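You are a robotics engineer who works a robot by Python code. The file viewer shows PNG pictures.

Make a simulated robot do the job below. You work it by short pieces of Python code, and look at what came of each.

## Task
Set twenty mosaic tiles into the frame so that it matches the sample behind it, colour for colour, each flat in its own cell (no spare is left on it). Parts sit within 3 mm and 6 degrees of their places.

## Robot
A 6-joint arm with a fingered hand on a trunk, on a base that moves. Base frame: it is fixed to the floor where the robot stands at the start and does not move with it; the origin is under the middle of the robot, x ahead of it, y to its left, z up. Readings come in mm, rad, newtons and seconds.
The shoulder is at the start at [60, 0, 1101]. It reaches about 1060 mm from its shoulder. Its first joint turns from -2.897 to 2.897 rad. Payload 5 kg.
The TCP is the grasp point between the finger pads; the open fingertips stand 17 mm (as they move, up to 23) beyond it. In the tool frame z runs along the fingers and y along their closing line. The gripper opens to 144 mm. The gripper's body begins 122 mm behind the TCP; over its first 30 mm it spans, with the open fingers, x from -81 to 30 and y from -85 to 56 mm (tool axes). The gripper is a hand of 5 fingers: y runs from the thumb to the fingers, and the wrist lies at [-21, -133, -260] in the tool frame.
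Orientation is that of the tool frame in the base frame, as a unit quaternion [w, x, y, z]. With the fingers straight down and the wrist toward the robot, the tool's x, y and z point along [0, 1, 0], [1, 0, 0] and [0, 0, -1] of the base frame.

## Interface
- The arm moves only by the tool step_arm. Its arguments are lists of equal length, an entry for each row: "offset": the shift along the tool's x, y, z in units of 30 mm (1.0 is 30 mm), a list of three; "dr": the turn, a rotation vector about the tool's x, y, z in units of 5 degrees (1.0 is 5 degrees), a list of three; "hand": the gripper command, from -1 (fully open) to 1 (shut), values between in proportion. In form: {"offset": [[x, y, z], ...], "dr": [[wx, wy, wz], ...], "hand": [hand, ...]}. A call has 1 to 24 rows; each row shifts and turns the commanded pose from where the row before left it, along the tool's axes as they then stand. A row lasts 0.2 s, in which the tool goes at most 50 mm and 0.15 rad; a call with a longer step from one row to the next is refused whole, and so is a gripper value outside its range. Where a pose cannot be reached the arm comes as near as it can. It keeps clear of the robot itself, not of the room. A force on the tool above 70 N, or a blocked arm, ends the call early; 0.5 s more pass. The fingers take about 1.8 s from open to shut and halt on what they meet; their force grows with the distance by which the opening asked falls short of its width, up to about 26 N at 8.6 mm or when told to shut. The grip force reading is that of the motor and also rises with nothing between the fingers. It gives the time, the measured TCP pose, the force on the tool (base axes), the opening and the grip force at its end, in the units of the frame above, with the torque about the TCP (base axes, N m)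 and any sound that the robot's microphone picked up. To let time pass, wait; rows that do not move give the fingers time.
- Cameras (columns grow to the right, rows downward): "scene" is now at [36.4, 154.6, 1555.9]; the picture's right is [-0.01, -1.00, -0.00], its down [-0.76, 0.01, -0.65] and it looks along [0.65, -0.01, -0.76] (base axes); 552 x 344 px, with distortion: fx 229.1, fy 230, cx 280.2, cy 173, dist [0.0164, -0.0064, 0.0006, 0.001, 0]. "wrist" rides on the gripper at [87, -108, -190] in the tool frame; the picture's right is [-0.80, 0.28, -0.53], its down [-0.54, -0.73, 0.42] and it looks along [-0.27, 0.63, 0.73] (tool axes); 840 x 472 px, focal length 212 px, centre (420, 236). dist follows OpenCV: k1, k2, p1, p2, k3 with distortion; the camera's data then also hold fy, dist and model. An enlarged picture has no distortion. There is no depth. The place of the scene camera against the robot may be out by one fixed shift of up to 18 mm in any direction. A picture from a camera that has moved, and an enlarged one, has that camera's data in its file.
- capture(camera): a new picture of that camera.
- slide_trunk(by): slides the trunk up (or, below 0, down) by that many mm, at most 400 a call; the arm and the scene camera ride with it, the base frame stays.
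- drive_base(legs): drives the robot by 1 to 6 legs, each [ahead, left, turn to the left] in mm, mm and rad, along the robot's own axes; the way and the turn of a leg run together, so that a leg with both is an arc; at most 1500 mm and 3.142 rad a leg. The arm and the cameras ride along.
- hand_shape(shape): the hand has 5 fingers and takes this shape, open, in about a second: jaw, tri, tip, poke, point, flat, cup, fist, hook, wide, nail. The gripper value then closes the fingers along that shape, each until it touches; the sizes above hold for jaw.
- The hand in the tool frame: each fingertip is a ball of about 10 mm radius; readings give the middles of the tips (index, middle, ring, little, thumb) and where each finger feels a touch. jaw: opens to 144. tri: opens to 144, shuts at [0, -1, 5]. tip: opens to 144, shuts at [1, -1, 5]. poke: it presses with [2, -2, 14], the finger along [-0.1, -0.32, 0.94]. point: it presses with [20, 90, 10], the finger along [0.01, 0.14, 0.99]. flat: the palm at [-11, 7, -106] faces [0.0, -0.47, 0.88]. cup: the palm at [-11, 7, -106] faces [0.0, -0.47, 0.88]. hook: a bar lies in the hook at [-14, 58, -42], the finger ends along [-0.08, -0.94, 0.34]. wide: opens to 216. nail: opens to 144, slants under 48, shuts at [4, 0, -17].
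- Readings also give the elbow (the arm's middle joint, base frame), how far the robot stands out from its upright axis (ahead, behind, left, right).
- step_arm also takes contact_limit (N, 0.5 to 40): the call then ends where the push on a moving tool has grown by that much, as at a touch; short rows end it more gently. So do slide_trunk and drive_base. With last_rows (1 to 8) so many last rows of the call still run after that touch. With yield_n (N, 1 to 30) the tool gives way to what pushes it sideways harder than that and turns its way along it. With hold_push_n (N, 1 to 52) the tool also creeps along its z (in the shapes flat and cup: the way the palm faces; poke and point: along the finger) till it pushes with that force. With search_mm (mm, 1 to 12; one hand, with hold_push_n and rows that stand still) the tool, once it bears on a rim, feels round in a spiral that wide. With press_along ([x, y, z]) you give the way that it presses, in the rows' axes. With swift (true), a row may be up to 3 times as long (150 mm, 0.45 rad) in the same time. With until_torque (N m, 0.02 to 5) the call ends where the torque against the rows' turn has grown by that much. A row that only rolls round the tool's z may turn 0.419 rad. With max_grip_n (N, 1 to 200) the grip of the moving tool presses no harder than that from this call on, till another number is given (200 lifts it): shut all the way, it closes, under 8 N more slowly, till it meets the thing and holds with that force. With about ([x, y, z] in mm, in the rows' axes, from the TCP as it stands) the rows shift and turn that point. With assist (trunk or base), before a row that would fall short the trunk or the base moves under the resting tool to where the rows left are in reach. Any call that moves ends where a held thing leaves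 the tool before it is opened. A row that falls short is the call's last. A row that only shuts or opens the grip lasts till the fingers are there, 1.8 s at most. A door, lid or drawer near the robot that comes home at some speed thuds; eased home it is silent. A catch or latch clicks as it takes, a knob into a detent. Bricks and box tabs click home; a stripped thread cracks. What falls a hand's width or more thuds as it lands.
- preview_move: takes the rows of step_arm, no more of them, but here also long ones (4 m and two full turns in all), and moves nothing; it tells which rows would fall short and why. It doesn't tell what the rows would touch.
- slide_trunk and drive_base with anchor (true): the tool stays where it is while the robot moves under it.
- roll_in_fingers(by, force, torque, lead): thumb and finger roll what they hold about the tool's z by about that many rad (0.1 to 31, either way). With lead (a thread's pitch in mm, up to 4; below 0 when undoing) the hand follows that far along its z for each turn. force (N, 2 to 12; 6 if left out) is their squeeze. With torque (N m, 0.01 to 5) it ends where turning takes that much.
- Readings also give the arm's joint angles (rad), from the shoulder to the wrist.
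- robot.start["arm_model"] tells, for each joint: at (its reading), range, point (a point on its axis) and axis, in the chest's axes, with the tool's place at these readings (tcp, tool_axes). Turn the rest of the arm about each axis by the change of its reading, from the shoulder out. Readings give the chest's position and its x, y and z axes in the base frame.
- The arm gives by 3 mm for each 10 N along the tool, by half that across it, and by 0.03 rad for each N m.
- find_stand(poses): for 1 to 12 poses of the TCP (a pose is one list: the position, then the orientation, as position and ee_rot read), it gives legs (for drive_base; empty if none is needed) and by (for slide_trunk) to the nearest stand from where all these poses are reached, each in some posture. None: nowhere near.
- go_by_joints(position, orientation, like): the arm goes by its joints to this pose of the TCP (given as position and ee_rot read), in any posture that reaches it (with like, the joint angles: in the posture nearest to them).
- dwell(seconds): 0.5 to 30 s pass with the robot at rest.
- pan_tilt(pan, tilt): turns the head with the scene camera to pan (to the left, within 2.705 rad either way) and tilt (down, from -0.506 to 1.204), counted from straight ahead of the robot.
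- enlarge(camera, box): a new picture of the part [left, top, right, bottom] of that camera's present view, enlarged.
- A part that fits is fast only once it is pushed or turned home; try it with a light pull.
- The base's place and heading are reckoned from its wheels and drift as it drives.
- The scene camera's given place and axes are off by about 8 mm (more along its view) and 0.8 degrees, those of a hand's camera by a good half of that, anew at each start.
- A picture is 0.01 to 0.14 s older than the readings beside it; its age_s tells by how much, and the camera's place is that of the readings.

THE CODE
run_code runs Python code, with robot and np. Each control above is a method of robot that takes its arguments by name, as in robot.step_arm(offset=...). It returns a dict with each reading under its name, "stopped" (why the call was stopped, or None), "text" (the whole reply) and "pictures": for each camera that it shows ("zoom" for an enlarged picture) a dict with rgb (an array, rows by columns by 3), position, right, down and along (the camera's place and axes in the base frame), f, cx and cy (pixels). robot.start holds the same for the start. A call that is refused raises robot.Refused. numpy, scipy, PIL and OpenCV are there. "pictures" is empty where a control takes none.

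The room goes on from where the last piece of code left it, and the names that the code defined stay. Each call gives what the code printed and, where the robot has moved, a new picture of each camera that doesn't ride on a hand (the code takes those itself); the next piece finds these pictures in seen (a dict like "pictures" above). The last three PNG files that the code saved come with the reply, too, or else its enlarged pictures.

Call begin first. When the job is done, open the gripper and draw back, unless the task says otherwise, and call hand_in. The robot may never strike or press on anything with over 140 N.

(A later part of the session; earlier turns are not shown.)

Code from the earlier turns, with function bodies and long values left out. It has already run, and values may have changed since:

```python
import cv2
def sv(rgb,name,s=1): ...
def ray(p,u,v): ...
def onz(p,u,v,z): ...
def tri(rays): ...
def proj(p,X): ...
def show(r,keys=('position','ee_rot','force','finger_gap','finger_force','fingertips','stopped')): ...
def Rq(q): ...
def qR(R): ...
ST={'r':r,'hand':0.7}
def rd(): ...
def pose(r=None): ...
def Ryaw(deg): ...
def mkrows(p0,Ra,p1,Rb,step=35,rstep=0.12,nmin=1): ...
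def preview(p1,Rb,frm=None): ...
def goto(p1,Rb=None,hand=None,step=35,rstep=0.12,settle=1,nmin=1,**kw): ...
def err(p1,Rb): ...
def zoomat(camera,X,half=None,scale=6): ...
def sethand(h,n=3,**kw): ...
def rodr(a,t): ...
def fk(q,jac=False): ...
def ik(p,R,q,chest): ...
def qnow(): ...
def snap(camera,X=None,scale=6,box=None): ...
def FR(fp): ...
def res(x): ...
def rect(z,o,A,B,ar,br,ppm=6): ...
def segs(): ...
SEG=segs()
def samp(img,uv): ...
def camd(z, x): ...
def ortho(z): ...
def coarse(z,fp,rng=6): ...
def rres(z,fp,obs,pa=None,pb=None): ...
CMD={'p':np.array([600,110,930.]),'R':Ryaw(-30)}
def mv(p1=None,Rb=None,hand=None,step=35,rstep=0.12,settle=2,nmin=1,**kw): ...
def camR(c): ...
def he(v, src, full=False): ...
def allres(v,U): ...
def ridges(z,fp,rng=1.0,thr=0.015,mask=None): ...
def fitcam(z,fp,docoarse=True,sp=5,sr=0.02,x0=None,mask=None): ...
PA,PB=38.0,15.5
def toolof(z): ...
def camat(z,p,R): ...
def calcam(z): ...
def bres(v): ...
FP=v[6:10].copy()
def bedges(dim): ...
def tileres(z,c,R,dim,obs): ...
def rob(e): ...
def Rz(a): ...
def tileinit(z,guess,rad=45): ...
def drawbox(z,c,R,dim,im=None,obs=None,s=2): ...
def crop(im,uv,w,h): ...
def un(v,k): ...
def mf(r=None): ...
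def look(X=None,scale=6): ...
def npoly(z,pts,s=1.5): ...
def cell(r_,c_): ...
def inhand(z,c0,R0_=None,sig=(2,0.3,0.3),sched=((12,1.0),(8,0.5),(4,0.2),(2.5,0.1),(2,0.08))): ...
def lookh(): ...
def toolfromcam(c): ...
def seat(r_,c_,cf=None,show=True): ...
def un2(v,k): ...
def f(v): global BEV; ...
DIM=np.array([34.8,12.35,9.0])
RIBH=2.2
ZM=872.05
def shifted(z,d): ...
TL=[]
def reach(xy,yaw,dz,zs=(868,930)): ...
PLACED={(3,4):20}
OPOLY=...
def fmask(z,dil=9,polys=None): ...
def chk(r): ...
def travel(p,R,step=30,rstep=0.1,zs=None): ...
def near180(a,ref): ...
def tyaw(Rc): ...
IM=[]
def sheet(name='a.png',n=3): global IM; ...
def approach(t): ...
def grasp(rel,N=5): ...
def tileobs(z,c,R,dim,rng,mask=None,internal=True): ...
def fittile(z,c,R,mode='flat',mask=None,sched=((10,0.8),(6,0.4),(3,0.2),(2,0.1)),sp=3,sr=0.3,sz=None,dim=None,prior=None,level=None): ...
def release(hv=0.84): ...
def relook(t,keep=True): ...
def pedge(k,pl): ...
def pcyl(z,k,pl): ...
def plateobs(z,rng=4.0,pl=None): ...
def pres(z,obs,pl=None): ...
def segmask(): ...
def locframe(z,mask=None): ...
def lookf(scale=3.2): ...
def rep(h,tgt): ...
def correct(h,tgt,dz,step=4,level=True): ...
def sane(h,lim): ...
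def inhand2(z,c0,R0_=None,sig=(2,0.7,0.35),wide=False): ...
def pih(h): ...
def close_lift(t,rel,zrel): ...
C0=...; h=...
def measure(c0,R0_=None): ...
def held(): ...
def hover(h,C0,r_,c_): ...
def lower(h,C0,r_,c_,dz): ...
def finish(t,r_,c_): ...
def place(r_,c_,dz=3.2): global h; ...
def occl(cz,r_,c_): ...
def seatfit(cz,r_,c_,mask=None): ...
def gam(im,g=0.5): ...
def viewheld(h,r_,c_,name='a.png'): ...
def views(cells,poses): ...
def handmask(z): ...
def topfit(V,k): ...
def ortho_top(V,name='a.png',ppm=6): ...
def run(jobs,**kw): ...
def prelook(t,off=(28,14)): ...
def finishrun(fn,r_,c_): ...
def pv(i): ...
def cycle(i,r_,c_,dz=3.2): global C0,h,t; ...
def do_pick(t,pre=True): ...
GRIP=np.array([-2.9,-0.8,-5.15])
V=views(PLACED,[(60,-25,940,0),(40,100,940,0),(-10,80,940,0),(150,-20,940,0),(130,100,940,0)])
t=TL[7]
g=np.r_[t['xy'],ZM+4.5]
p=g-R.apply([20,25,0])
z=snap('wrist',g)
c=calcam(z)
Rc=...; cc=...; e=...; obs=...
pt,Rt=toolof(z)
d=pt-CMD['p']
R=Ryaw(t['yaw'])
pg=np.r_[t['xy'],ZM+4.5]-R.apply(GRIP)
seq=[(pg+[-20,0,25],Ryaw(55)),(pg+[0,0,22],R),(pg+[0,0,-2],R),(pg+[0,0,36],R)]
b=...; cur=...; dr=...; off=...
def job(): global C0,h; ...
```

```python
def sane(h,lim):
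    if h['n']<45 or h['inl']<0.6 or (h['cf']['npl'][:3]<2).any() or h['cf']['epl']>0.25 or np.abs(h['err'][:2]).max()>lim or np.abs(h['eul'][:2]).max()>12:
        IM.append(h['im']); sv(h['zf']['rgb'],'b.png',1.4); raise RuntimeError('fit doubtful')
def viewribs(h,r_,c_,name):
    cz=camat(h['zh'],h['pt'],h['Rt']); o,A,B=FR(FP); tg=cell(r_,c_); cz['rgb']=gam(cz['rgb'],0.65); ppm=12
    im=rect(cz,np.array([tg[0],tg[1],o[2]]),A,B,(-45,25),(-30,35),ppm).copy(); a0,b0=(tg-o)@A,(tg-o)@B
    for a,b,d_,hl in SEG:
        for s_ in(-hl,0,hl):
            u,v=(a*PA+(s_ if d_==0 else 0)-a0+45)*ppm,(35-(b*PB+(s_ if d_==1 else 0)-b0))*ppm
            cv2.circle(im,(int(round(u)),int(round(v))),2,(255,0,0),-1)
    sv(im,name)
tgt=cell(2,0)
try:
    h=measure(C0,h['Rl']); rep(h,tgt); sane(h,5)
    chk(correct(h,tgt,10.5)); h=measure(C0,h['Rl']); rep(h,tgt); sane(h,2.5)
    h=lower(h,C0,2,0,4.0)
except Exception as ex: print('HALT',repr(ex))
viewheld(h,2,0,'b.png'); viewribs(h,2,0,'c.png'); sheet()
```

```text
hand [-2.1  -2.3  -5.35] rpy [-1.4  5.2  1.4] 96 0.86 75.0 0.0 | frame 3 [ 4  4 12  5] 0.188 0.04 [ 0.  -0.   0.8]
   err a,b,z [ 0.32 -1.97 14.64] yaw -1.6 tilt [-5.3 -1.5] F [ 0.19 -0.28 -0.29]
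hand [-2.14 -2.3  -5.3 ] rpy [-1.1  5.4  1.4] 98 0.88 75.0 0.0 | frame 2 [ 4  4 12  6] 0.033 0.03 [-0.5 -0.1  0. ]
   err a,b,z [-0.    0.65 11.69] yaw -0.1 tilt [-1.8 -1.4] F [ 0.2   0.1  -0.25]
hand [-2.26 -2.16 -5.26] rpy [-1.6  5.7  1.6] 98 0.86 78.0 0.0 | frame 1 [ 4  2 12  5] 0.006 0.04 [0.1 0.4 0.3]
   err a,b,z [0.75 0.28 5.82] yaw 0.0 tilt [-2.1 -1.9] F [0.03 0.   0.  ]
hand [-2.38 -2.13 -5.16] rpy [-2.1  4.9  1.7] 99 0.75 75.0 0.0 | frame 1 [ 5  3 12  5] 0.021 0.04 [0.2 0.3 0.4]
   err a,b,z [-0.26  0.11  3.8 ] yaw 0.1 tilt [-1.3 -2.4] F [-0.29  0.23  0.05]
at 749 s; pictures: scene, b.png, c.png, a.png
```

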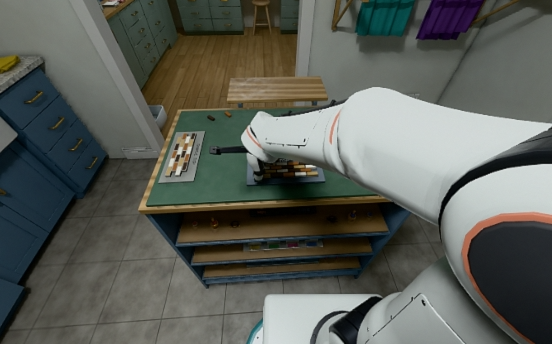

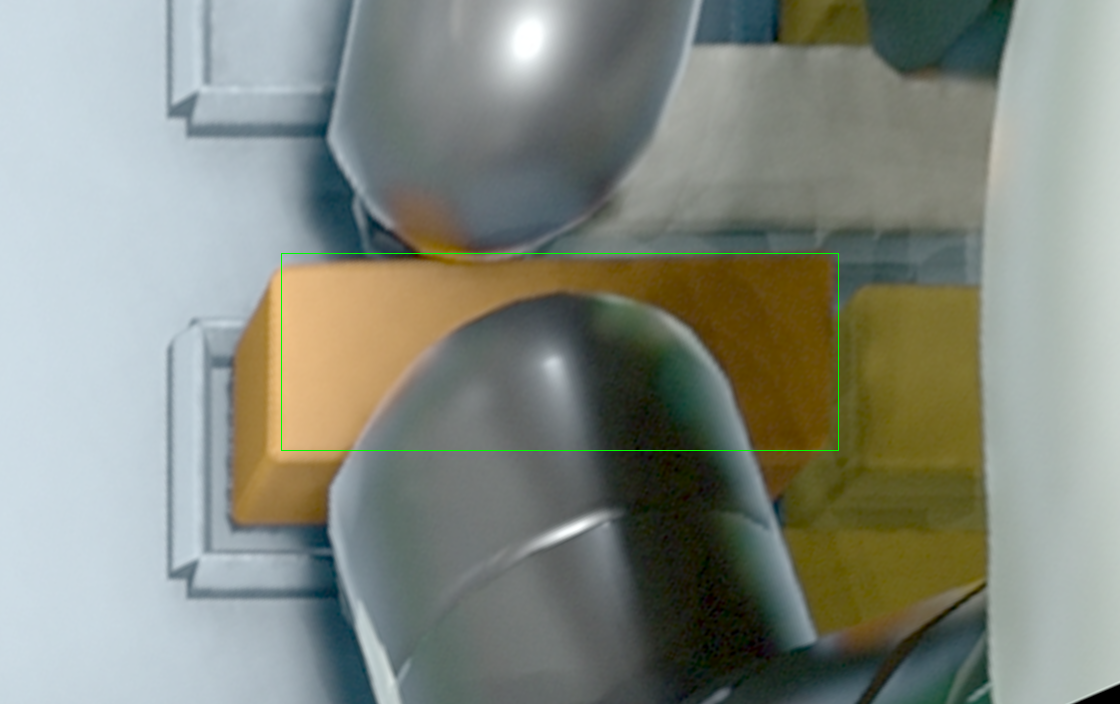

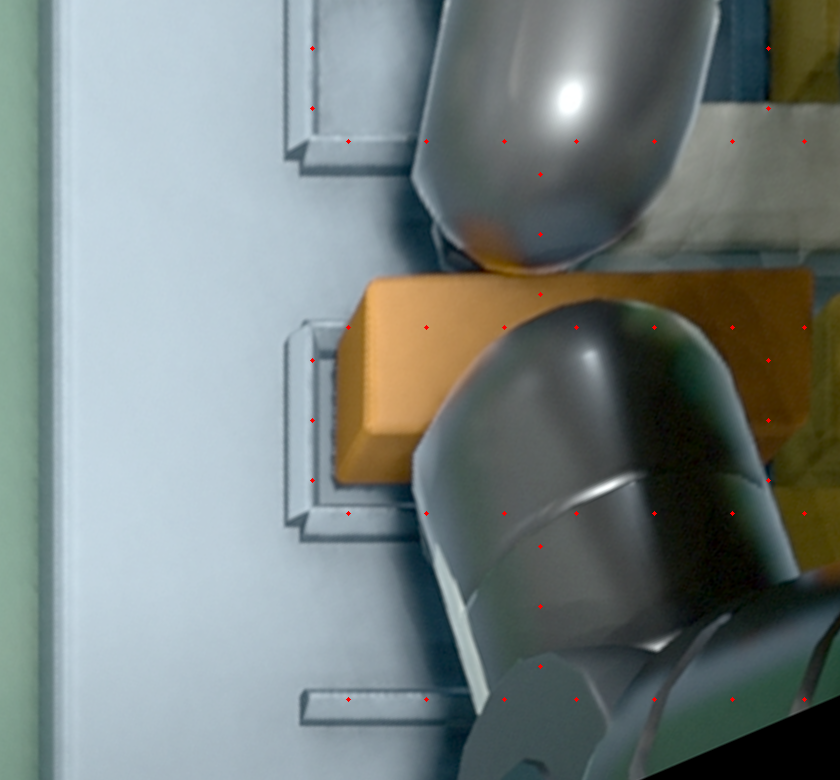

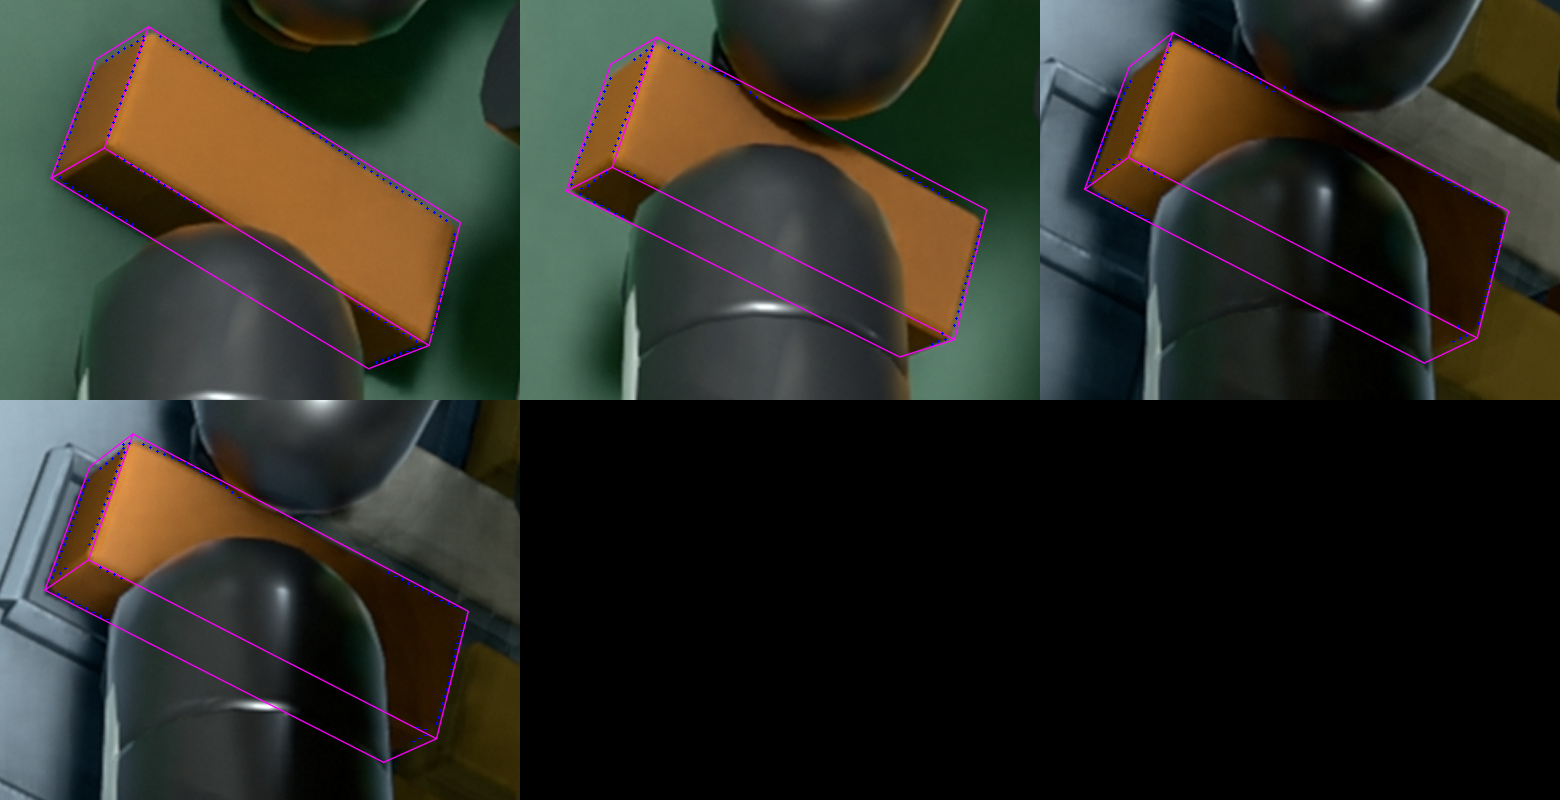

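```python
cz=finish(t,2,0); sv(cz['rgb'],'a.png',1.2); IM=[]
t=TL[4]; tgt=cell(0,0)
try:
    chk(mv([*CMD['p'][:2],935],step=15))
    h,C0=do_pick(t)
    if abs(h['eul'][1])>8.5 or abs(h['eul'][2])>8.5: raise RuntimeError('twisted grip')
    h=hover(h,C0,0,0); h=lower(h,C0,0,0,3.7)
    viewheld(h,0,0,'b.png'); viewribs(h,0,0,'c.png')
except Exception as ex: print('HALT',repr(ex)); sheet('b.png')
```

```text
open 11.1 [-0.15 -0.05  0.08] None
 seat (2, 0) [-0.39  0.12 -0.22] rpy [2.2 0.6 0. ] 174 0.067
tile 4 D [ 747.5 -246.8  876. ] 44.4 175 0.047 tool-cmd [-0.2 -1.3  1.8] [ 0.1 -0.1  0.1] rgb [82. 63. 46.]
 rel [-4.29 -2.34  0.09] dyaw -0.5 tool z 876.36 cmd z 877.86 tile z 876.28 118 0.048 inl 0.91 F [-0.27 -0.15  0.22]
 rel [-1.   -0.4  -4.68] dyaw 0.1 tool z 871.43 cmd z 873.06 tile z 876.11 138 0.045 inl 0.91 F [0.2  0.31 0.15]
 rel [-2.49 -0.97 -5.15] dyaw -0.1 tool z 870.9 cmd z 872.84 tile z 876.05 139 0.043 inl 0.88 F [-0.4  -0.04  0.24]
 grip 5.8 2.5 [[-0.8, 5.4, -8.3], [-2.0, -7.2, -7.9]] [-0.2  -0.28  0.66]
in hand [-2.4  -0.92 -5.25] rpy [-3.1  0.7  2.9] 93 0.035 0.7 score 70.5 spread 0.0
 held 5.7 2.4 [[0.6, 4.7, -8.1], [-1.7, -6.9, -6.9]]
hand [-2.31 -1.07 -5.16] rpy [-1.6  3.   2. ] 90 0.88 73.0 0.0 | frame 2 [ 6  6 12  6] 0.093 0.04 [-0.1 -0.2  0.6]
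   err a,b,z [ 0.15  0.86 14.74] yaw -0.4 tilt [-3.2 -1.6] F [-0.34  0.26  0.05]
hand [-2.29 -1.07 -5.17] rpy [-1.7  2.9  1.9] 88 0.9 72.5 0.0 | frame 2 [ 6  6 12  6] 0.07 0.03 [-0.2 -0.4  0.4]
   err a,b,z [ 0.22  0.1  10.05] yaw -0.4 tilt [-3.2 -1.6] F [ 0.05  0.23 -0.08]
hand [-2.38 -1.05 -5.17] rpy [-2.1  2.3  2.4] 88 0.75 72.0 0.0 | frame 1 [ 6  6 12  6] 0.023 0.06 [-0.2  0.2  0.6]
   err a,b,z [-0.31  0.    6.29] yaw 0.5 tilt [-2.5 -2.1] F [ 0.04 -0.27 -0.04]
hand [-2.32 -1.05 -5.17] rpy [-1.6  3.5  1.6] 85 0.91 61.0 0.0 | frame 1 [ 5  5 12  6] 0.004 0.03 [0.2 0.  0.1]
   err a,b,z [-0.94 -0.32  3.35] yaw -0.7 tilt [-3.8 -1.5] F [ 0.16 -0.03  0.05]
hand [-2.47 -1.06 -5.17] rpy [-2.7  2.2  2.7] 91 0.76 69.0 0.0 | frame 1 [ 6  5 12  5] 0.008 0.02 [1.3 0.2 0.6]
   err a,b,z [ 0.1  -0.46  3.51] yaw 1.2 tilt [-2.3 -2.5] F [0.39 0.39 0.17]
at 783 s; pictures: scene, a.png, b.png, c.png
```

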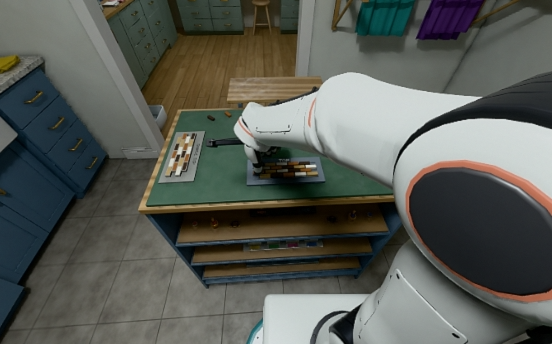

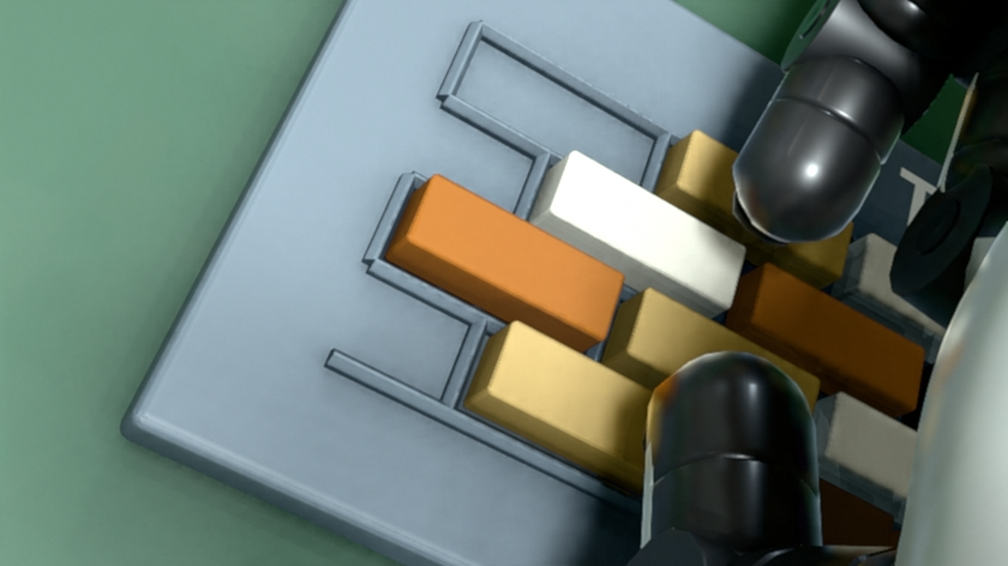

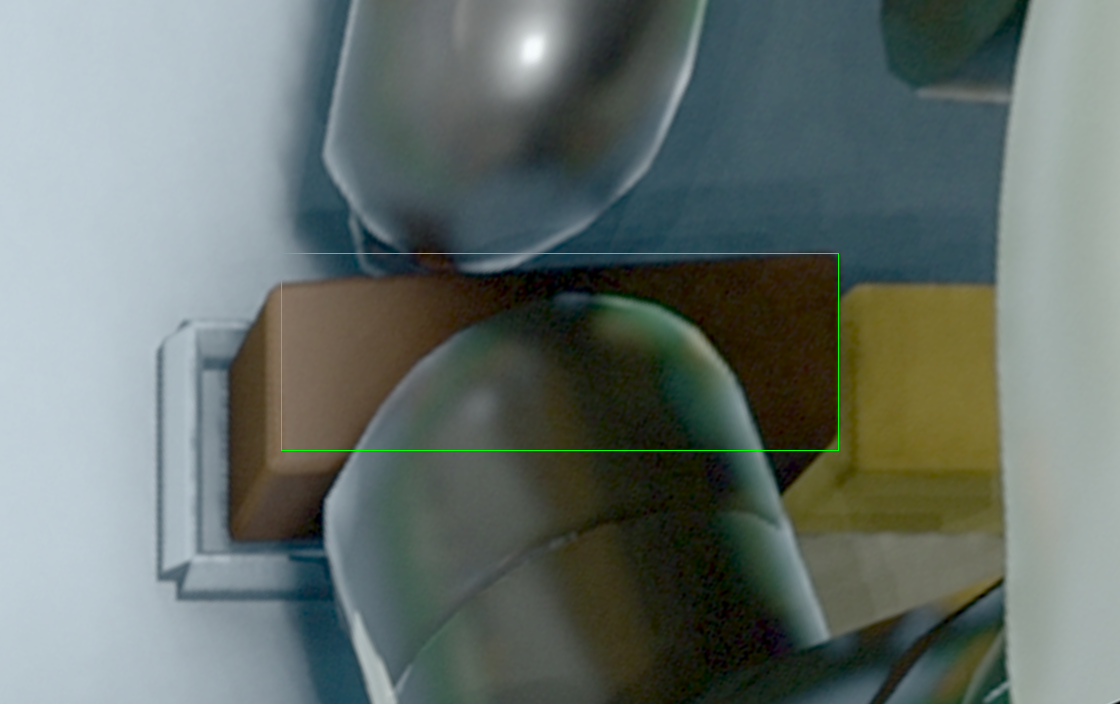

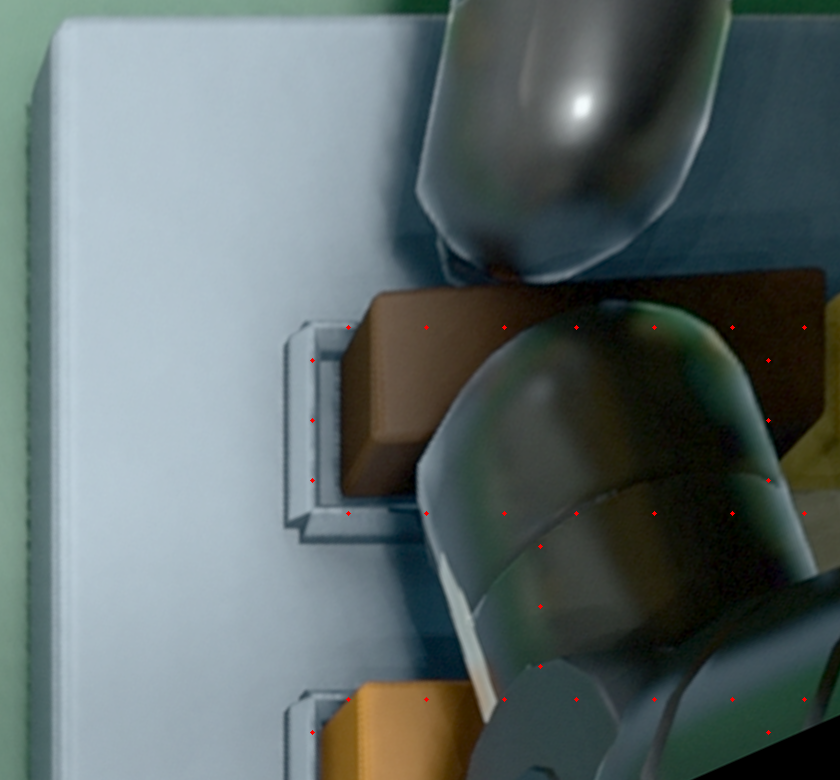

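```python
o,A,B=FR(FP); tg2=tgt+0.25*B-0.3*A
for k in range(5):
    hh=dict(h); hh['yaw']=h['yaw']+0.3
    p_before=CMD['p'].copy(); chk(correct(hh,tg2,3.7,step=1.5,level=False)); h=measure(C0,h['Rl']); rep(h,tg2)
    if np.abs(h['err'][:2]).max()<0.5 and abs(h['dyaw']+0.3)<1.2 and h['err'][2]<4.7: break
viewheld(h,0,0,'b.png'); IM=[]
if np.abs(h['err'][:2]).max()<0.7 and abs(h['dyaw'])<2:
    cz=finish(t,0,0); sv(cz['rgb'],'c.png',1.2); sheet(n=1)
```

```text
hand [-1.77 -1.34 -5.18] rpy [1.  3.6 5.2] 86 0.8 68.5 0.0 | frame 0 [ 5  6 12  6] 9.0 0.04 [0.2 0.  1.1]
   err a,b,z [-0.77  0.16  3.65] yaw 2.1 tilt [-3.8  1.1] F [-0.47 -0.06  0.47]
hand [-1.73 -1.35 -5.15] rpy [0.7 1.3 5.7] 89 0.88 72.5 0.0 | frame 1 [ 5  5 12  7] 0.001 0.03 [0.4 0.4 0.3]
   err a,b,z [-0.33  0.29  3.71] yaw 0.1 tilt [-1.4  1.1] F [-0.72 -0.14  0.41]
 open 11.2 [-0.19  0.23 -0.02] None
 seat (0, 0) [-0.35  0.29  0.06] rpy [-0.5  1.5 -1.2] 175 0.086
at 788 s; pictures: scene, b.png, c.png, a.png
```

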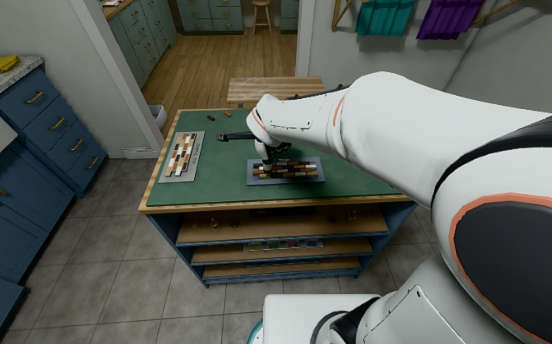

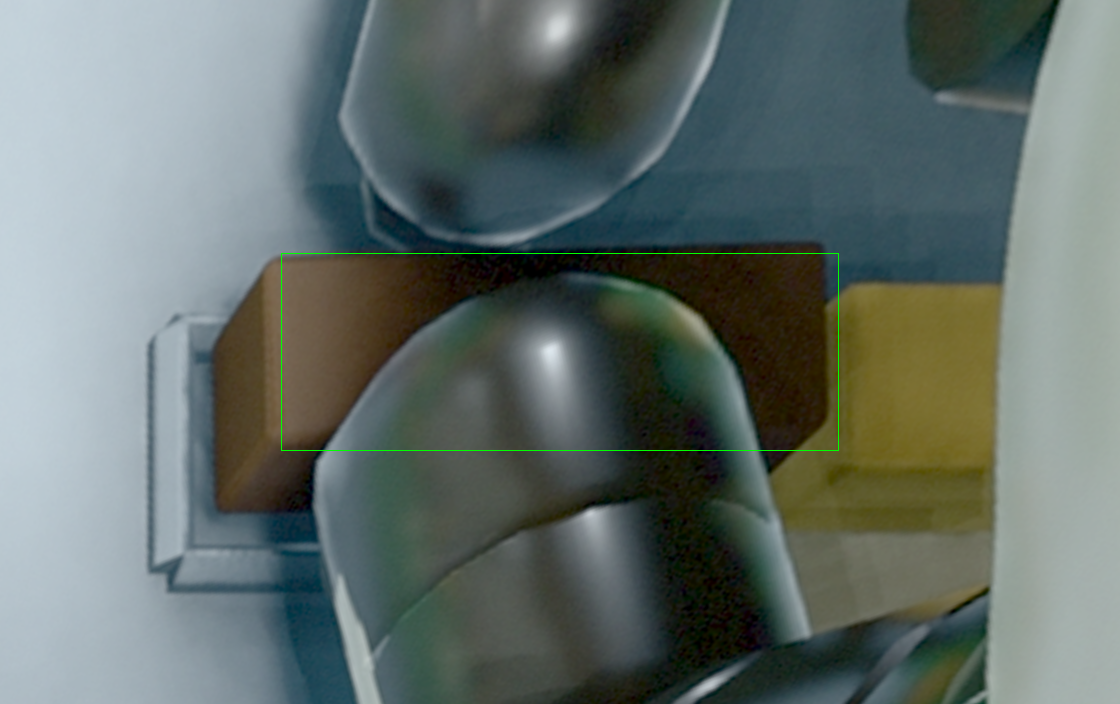

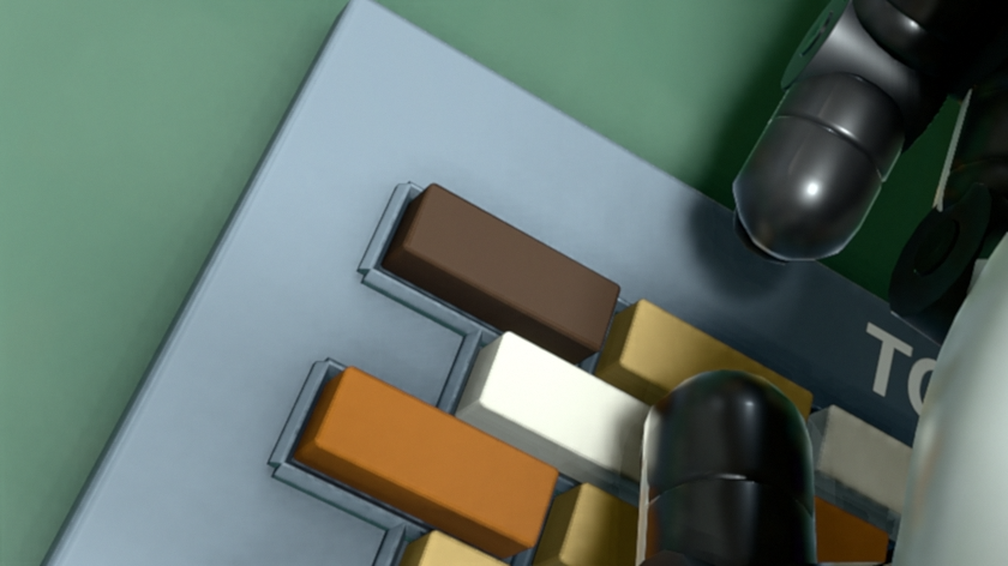

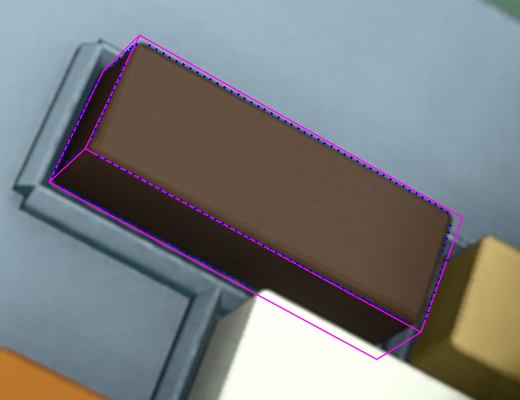

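```python
V=views(PLACED,[(50,-25,940,0),(30,100,940,0),(-20,85,940,0),(150,-20,940,0),(130,100,940,0)])
for k in sorted(PLACED): topfit(V,k)
ortho_top([V[1],V[3]],'a.png')
travel([640,400,990],Ryaw(0),zs=990)
zs_=snap('wrist',[615,492,885],scale=2.2); c=calcam(zs_)
ang=np.radians(2.0); As=-np.array([np.cos(ang),np.sin(ang),0]); Bs=np.array([np.sin(ang),-np.cos(ang),0])
ims=rect(c,np.array([612,492,ZM+14]),As,Bs,(-135,135),(-55,65),5)
imf=rect(V[1][-1],o+[0,0,9-RIBH],A,B,(-135,135),(-55,65),5)
sv(np.vstack([ims,imf]),'b.png')
```

```text
view (50, -25) 1 [23 22 12  0] 0.012 0.03 [ 0.6 -0.8  0.1]
view (30, 100) 2 [19  7  8 10] 0.016 0.06 [ 0.3 -0.7  0.3]
view (-20, 85) 1 [13 16 12  1] 0.184 0.08 [0.4 0.8 0.3]
view (150, -20) 0 [24 21  0 12] 9.0 0.03 [0.1 0.1 0. ]
view (130, 100) 1 [17  5  0 11] 0.014 0.02 [-0.3  0.  -0.3]
(0, 0) D a,b,z [-0.19  0.74 -0.65] rpy [ 0.9  0.2 -0.1] [83, 100, 121]
(0, 1) T a,b,z [-0.09  0.48 -0.44] rpy [ 0.  -0.2 -0.1] [85, 82, 68, 109, 111]
(0, 2) W a,b,z [ 0.09  0.45 -0.53] rpy [-1.5  0.7 -0.3] [70, 57, 53, 99, 77]
(0, 3) O a,b,z [ 0.61  0.73 -0.73] rpy [1.2 0.3 0.1] [72, 68, 3, 81, 78]
(0, 4) D a,b,z [ 0.56  0.6  -0.56] rpy [1.9 0.  0.1] [52, 28, 0, 76, 58]
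(1, 0) W a,b,z [ 0.28  0.23 -0.22] rpy [-1.9 -0.5  0.2] [84, 111, 58, 123, 164]
(1, 1) O a,b,z [ 0.65  0.25 -0.72] rpy [0.6 0.2 0.5] [86, 64, 69, 108, 114]
(1, 2) D a,b,z [ 0.19  0.17 -0.31] rpy [ 1.  -1.2  0.3] [70, 76, 43, 89, 79]
(1, 3) T a,b,z [ 0.24  0.12 -0.51] rpy [-0.9  0.1 -0. ] [73, 70, 0, 92, 89]
(1, 4) W a,b,z [ 0.1  -0.01 -0.44] rpy [-0.6  0.7  0.2] [49, 27, 0, 75, 61]
(2, 0) O a,b,z [-0.15  0.37 -0.42] rpy [0.9 0.1 0.2] [92, 144, 65, 138]
(2, 1) T a,b,z [ 0.31  0.59 -0.36] rpy [ 0.  -0.5  0.2] [94, 149, 77, 123, 180]
(2, 2) W a,b,z [ 0.57  0.41 -0.14] rpy [-2.3  0.2  0.2] [75, 88, 108, 111, 92]
(2, 3) D a,b,z [ 0.16  0.58 -0.77] rpy [ 2.2 -0.3  0.1] [73, 119, 37, 82, 160]
(2, 4) O a,b,z [ 0.06  0.1  -0.41] rpy [ 1.  -0.5  0.4] [32, 108, 6, 92, 102]
(3, 0) T a,b,z [ 0.56  0.43 -0.28] rpy [-0.  -0.3 -0.2] [92, 116, 112, 140]
(3, 1) D a,b,z [ 0.26  0.52 -0.45] rpy [ 1.3 -0.3  0.1] [84, 76, 121, 123]
(3, 2) O a,b,z [ 0.01  0.45 -0.27] rpy [ 0.5 -0.2  0.2] [76, 91, 105, 100]
(3, 3) W a,b,z [ 0.55  0.03 -0.36] rpy [-1.2  0.5  0.8] [65, 83, 68, 102, 110]
(3, 4) T a,b,z [ 0.49  0.22 -0.54] rpy [0.6 0.3 1.2] [0, 75, 63, 81, 73]
at 806 s; pictures: scene, a.png, b.png
```

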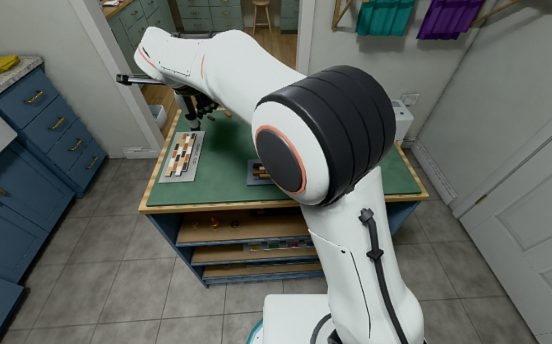

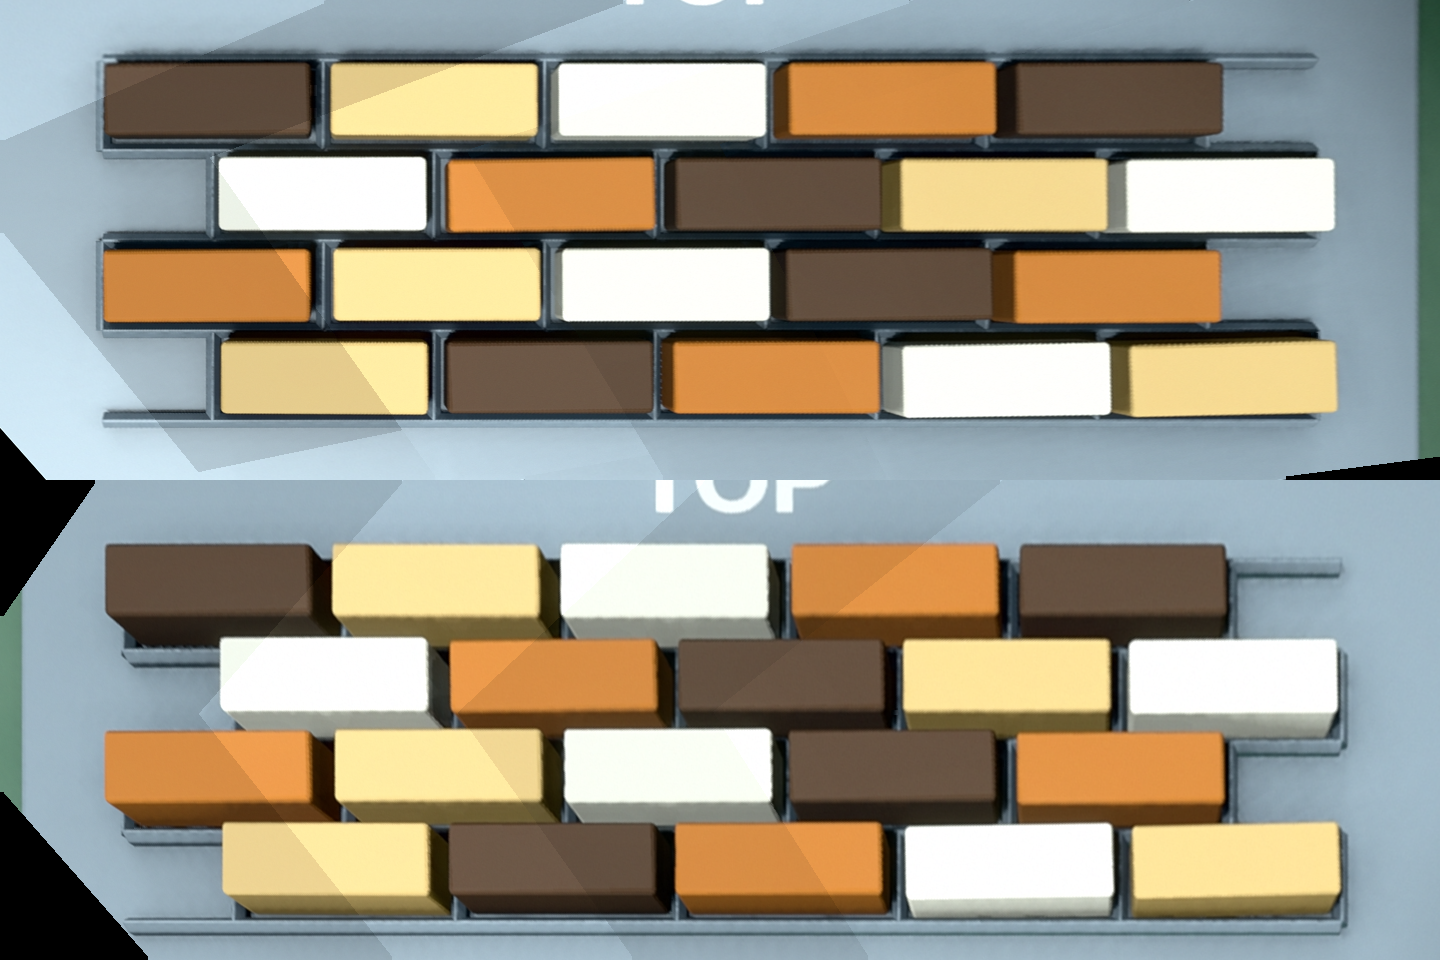

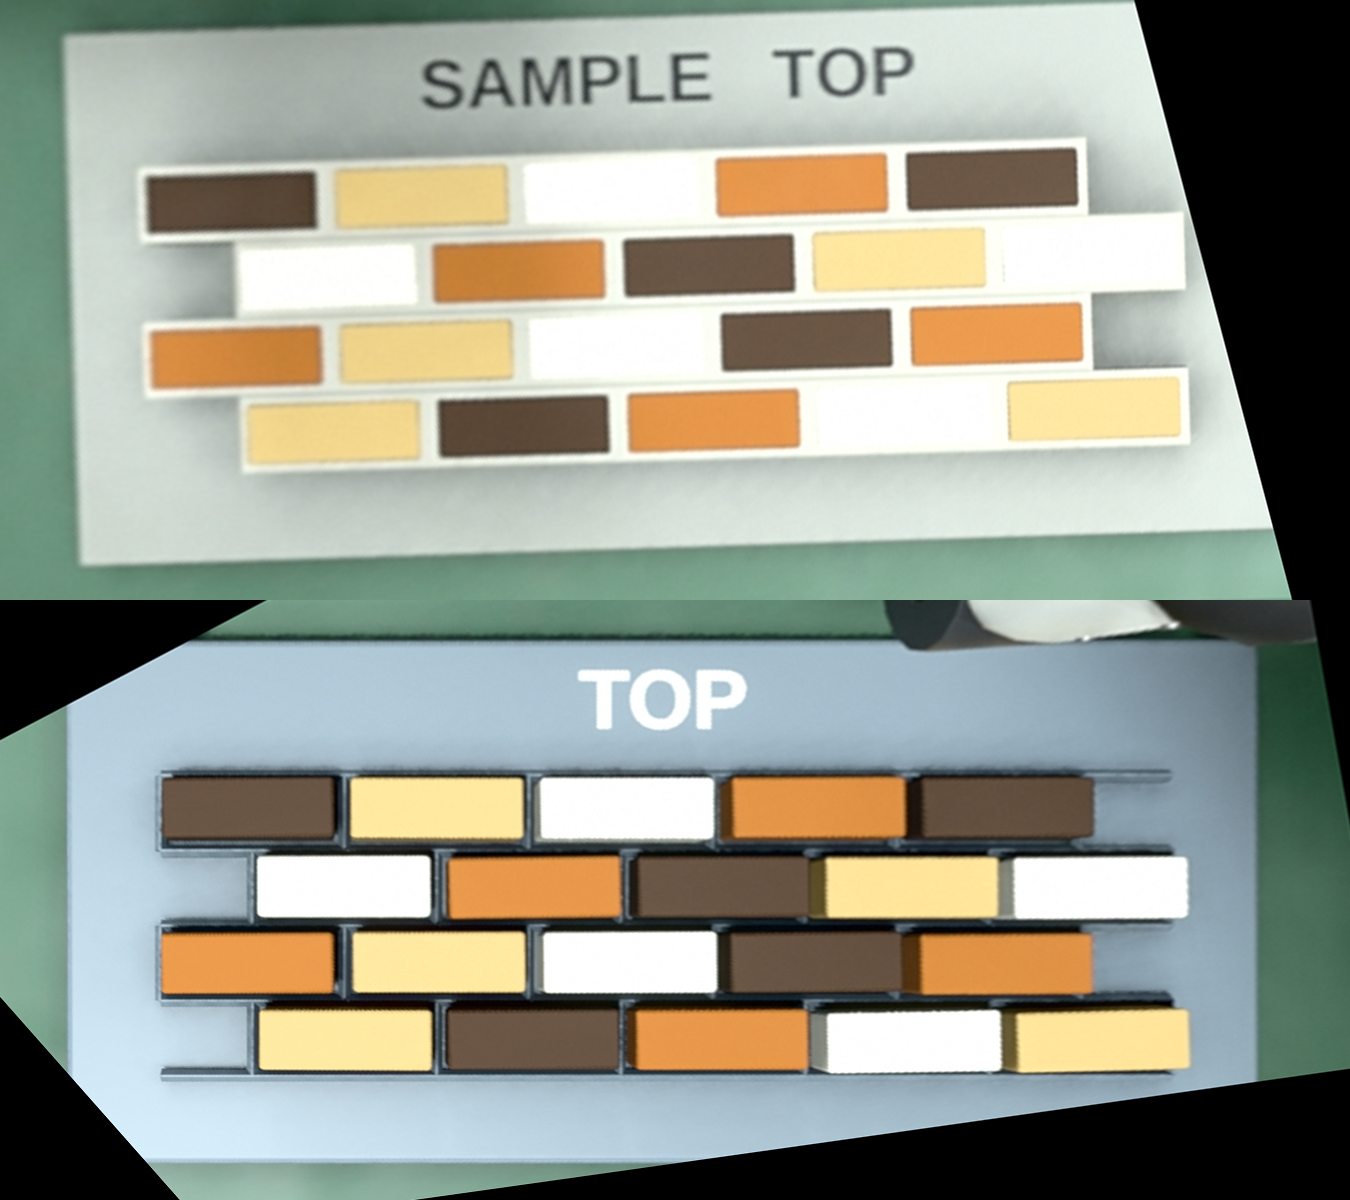

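```python
chk(mv([600,300,1080],Ryaw(0),step=25)); chk(mv([480,-240,1110],Ryaw(0),step=30))
r=sethand(-1.0,n=10,max_grip_n=200); print(r['position'],r['finger_gap'],r['force'])
ST['r']=robot.dwell(seconds=2)
z=robot.enlarge(camera='scene',box=[130,90,440,230])['pictures']['zoom']; sv(z['rgb'],'a.png',2)
z=snap('scene',FP[:3]+[0,5,-5],scale=5.5); sv(z['rgb'],'b.png',2)
```

```text
[481.8, -241.2, 1110.0] 129.7 [-0.3, 0.7, 0.2]
at 824 s; pictures: scene, a.png, b.png
```

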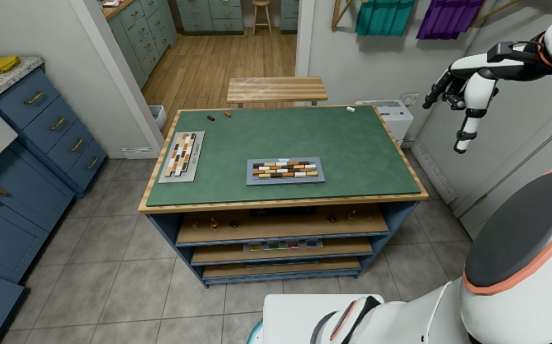

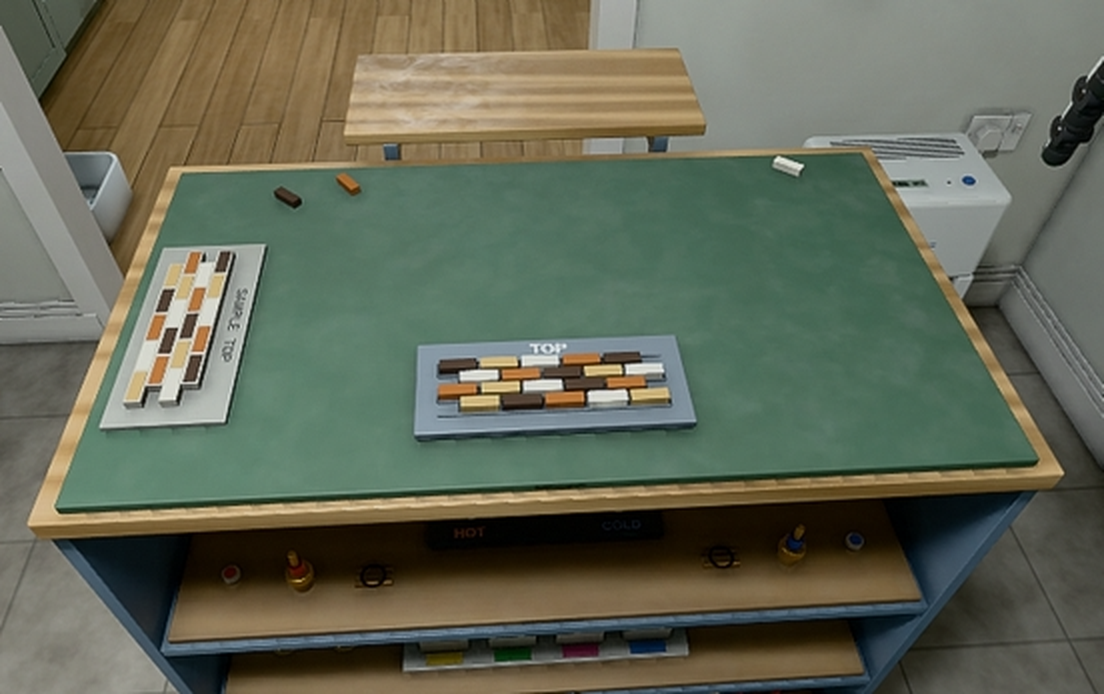

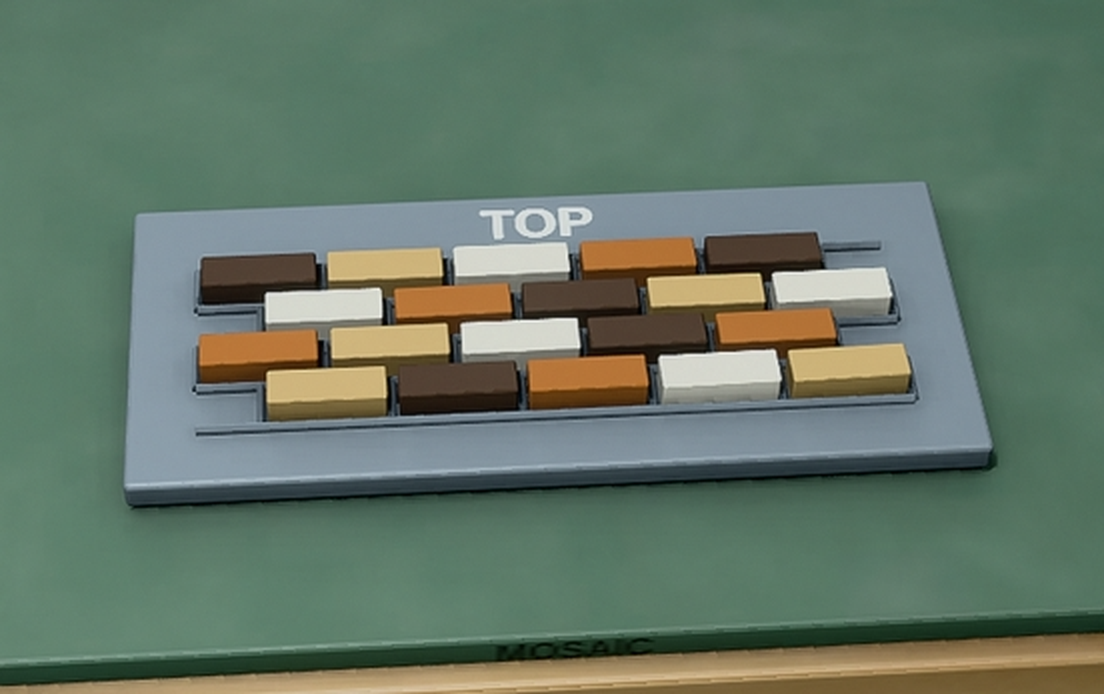

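Request:
hand_in()

```text
Handed in.
```

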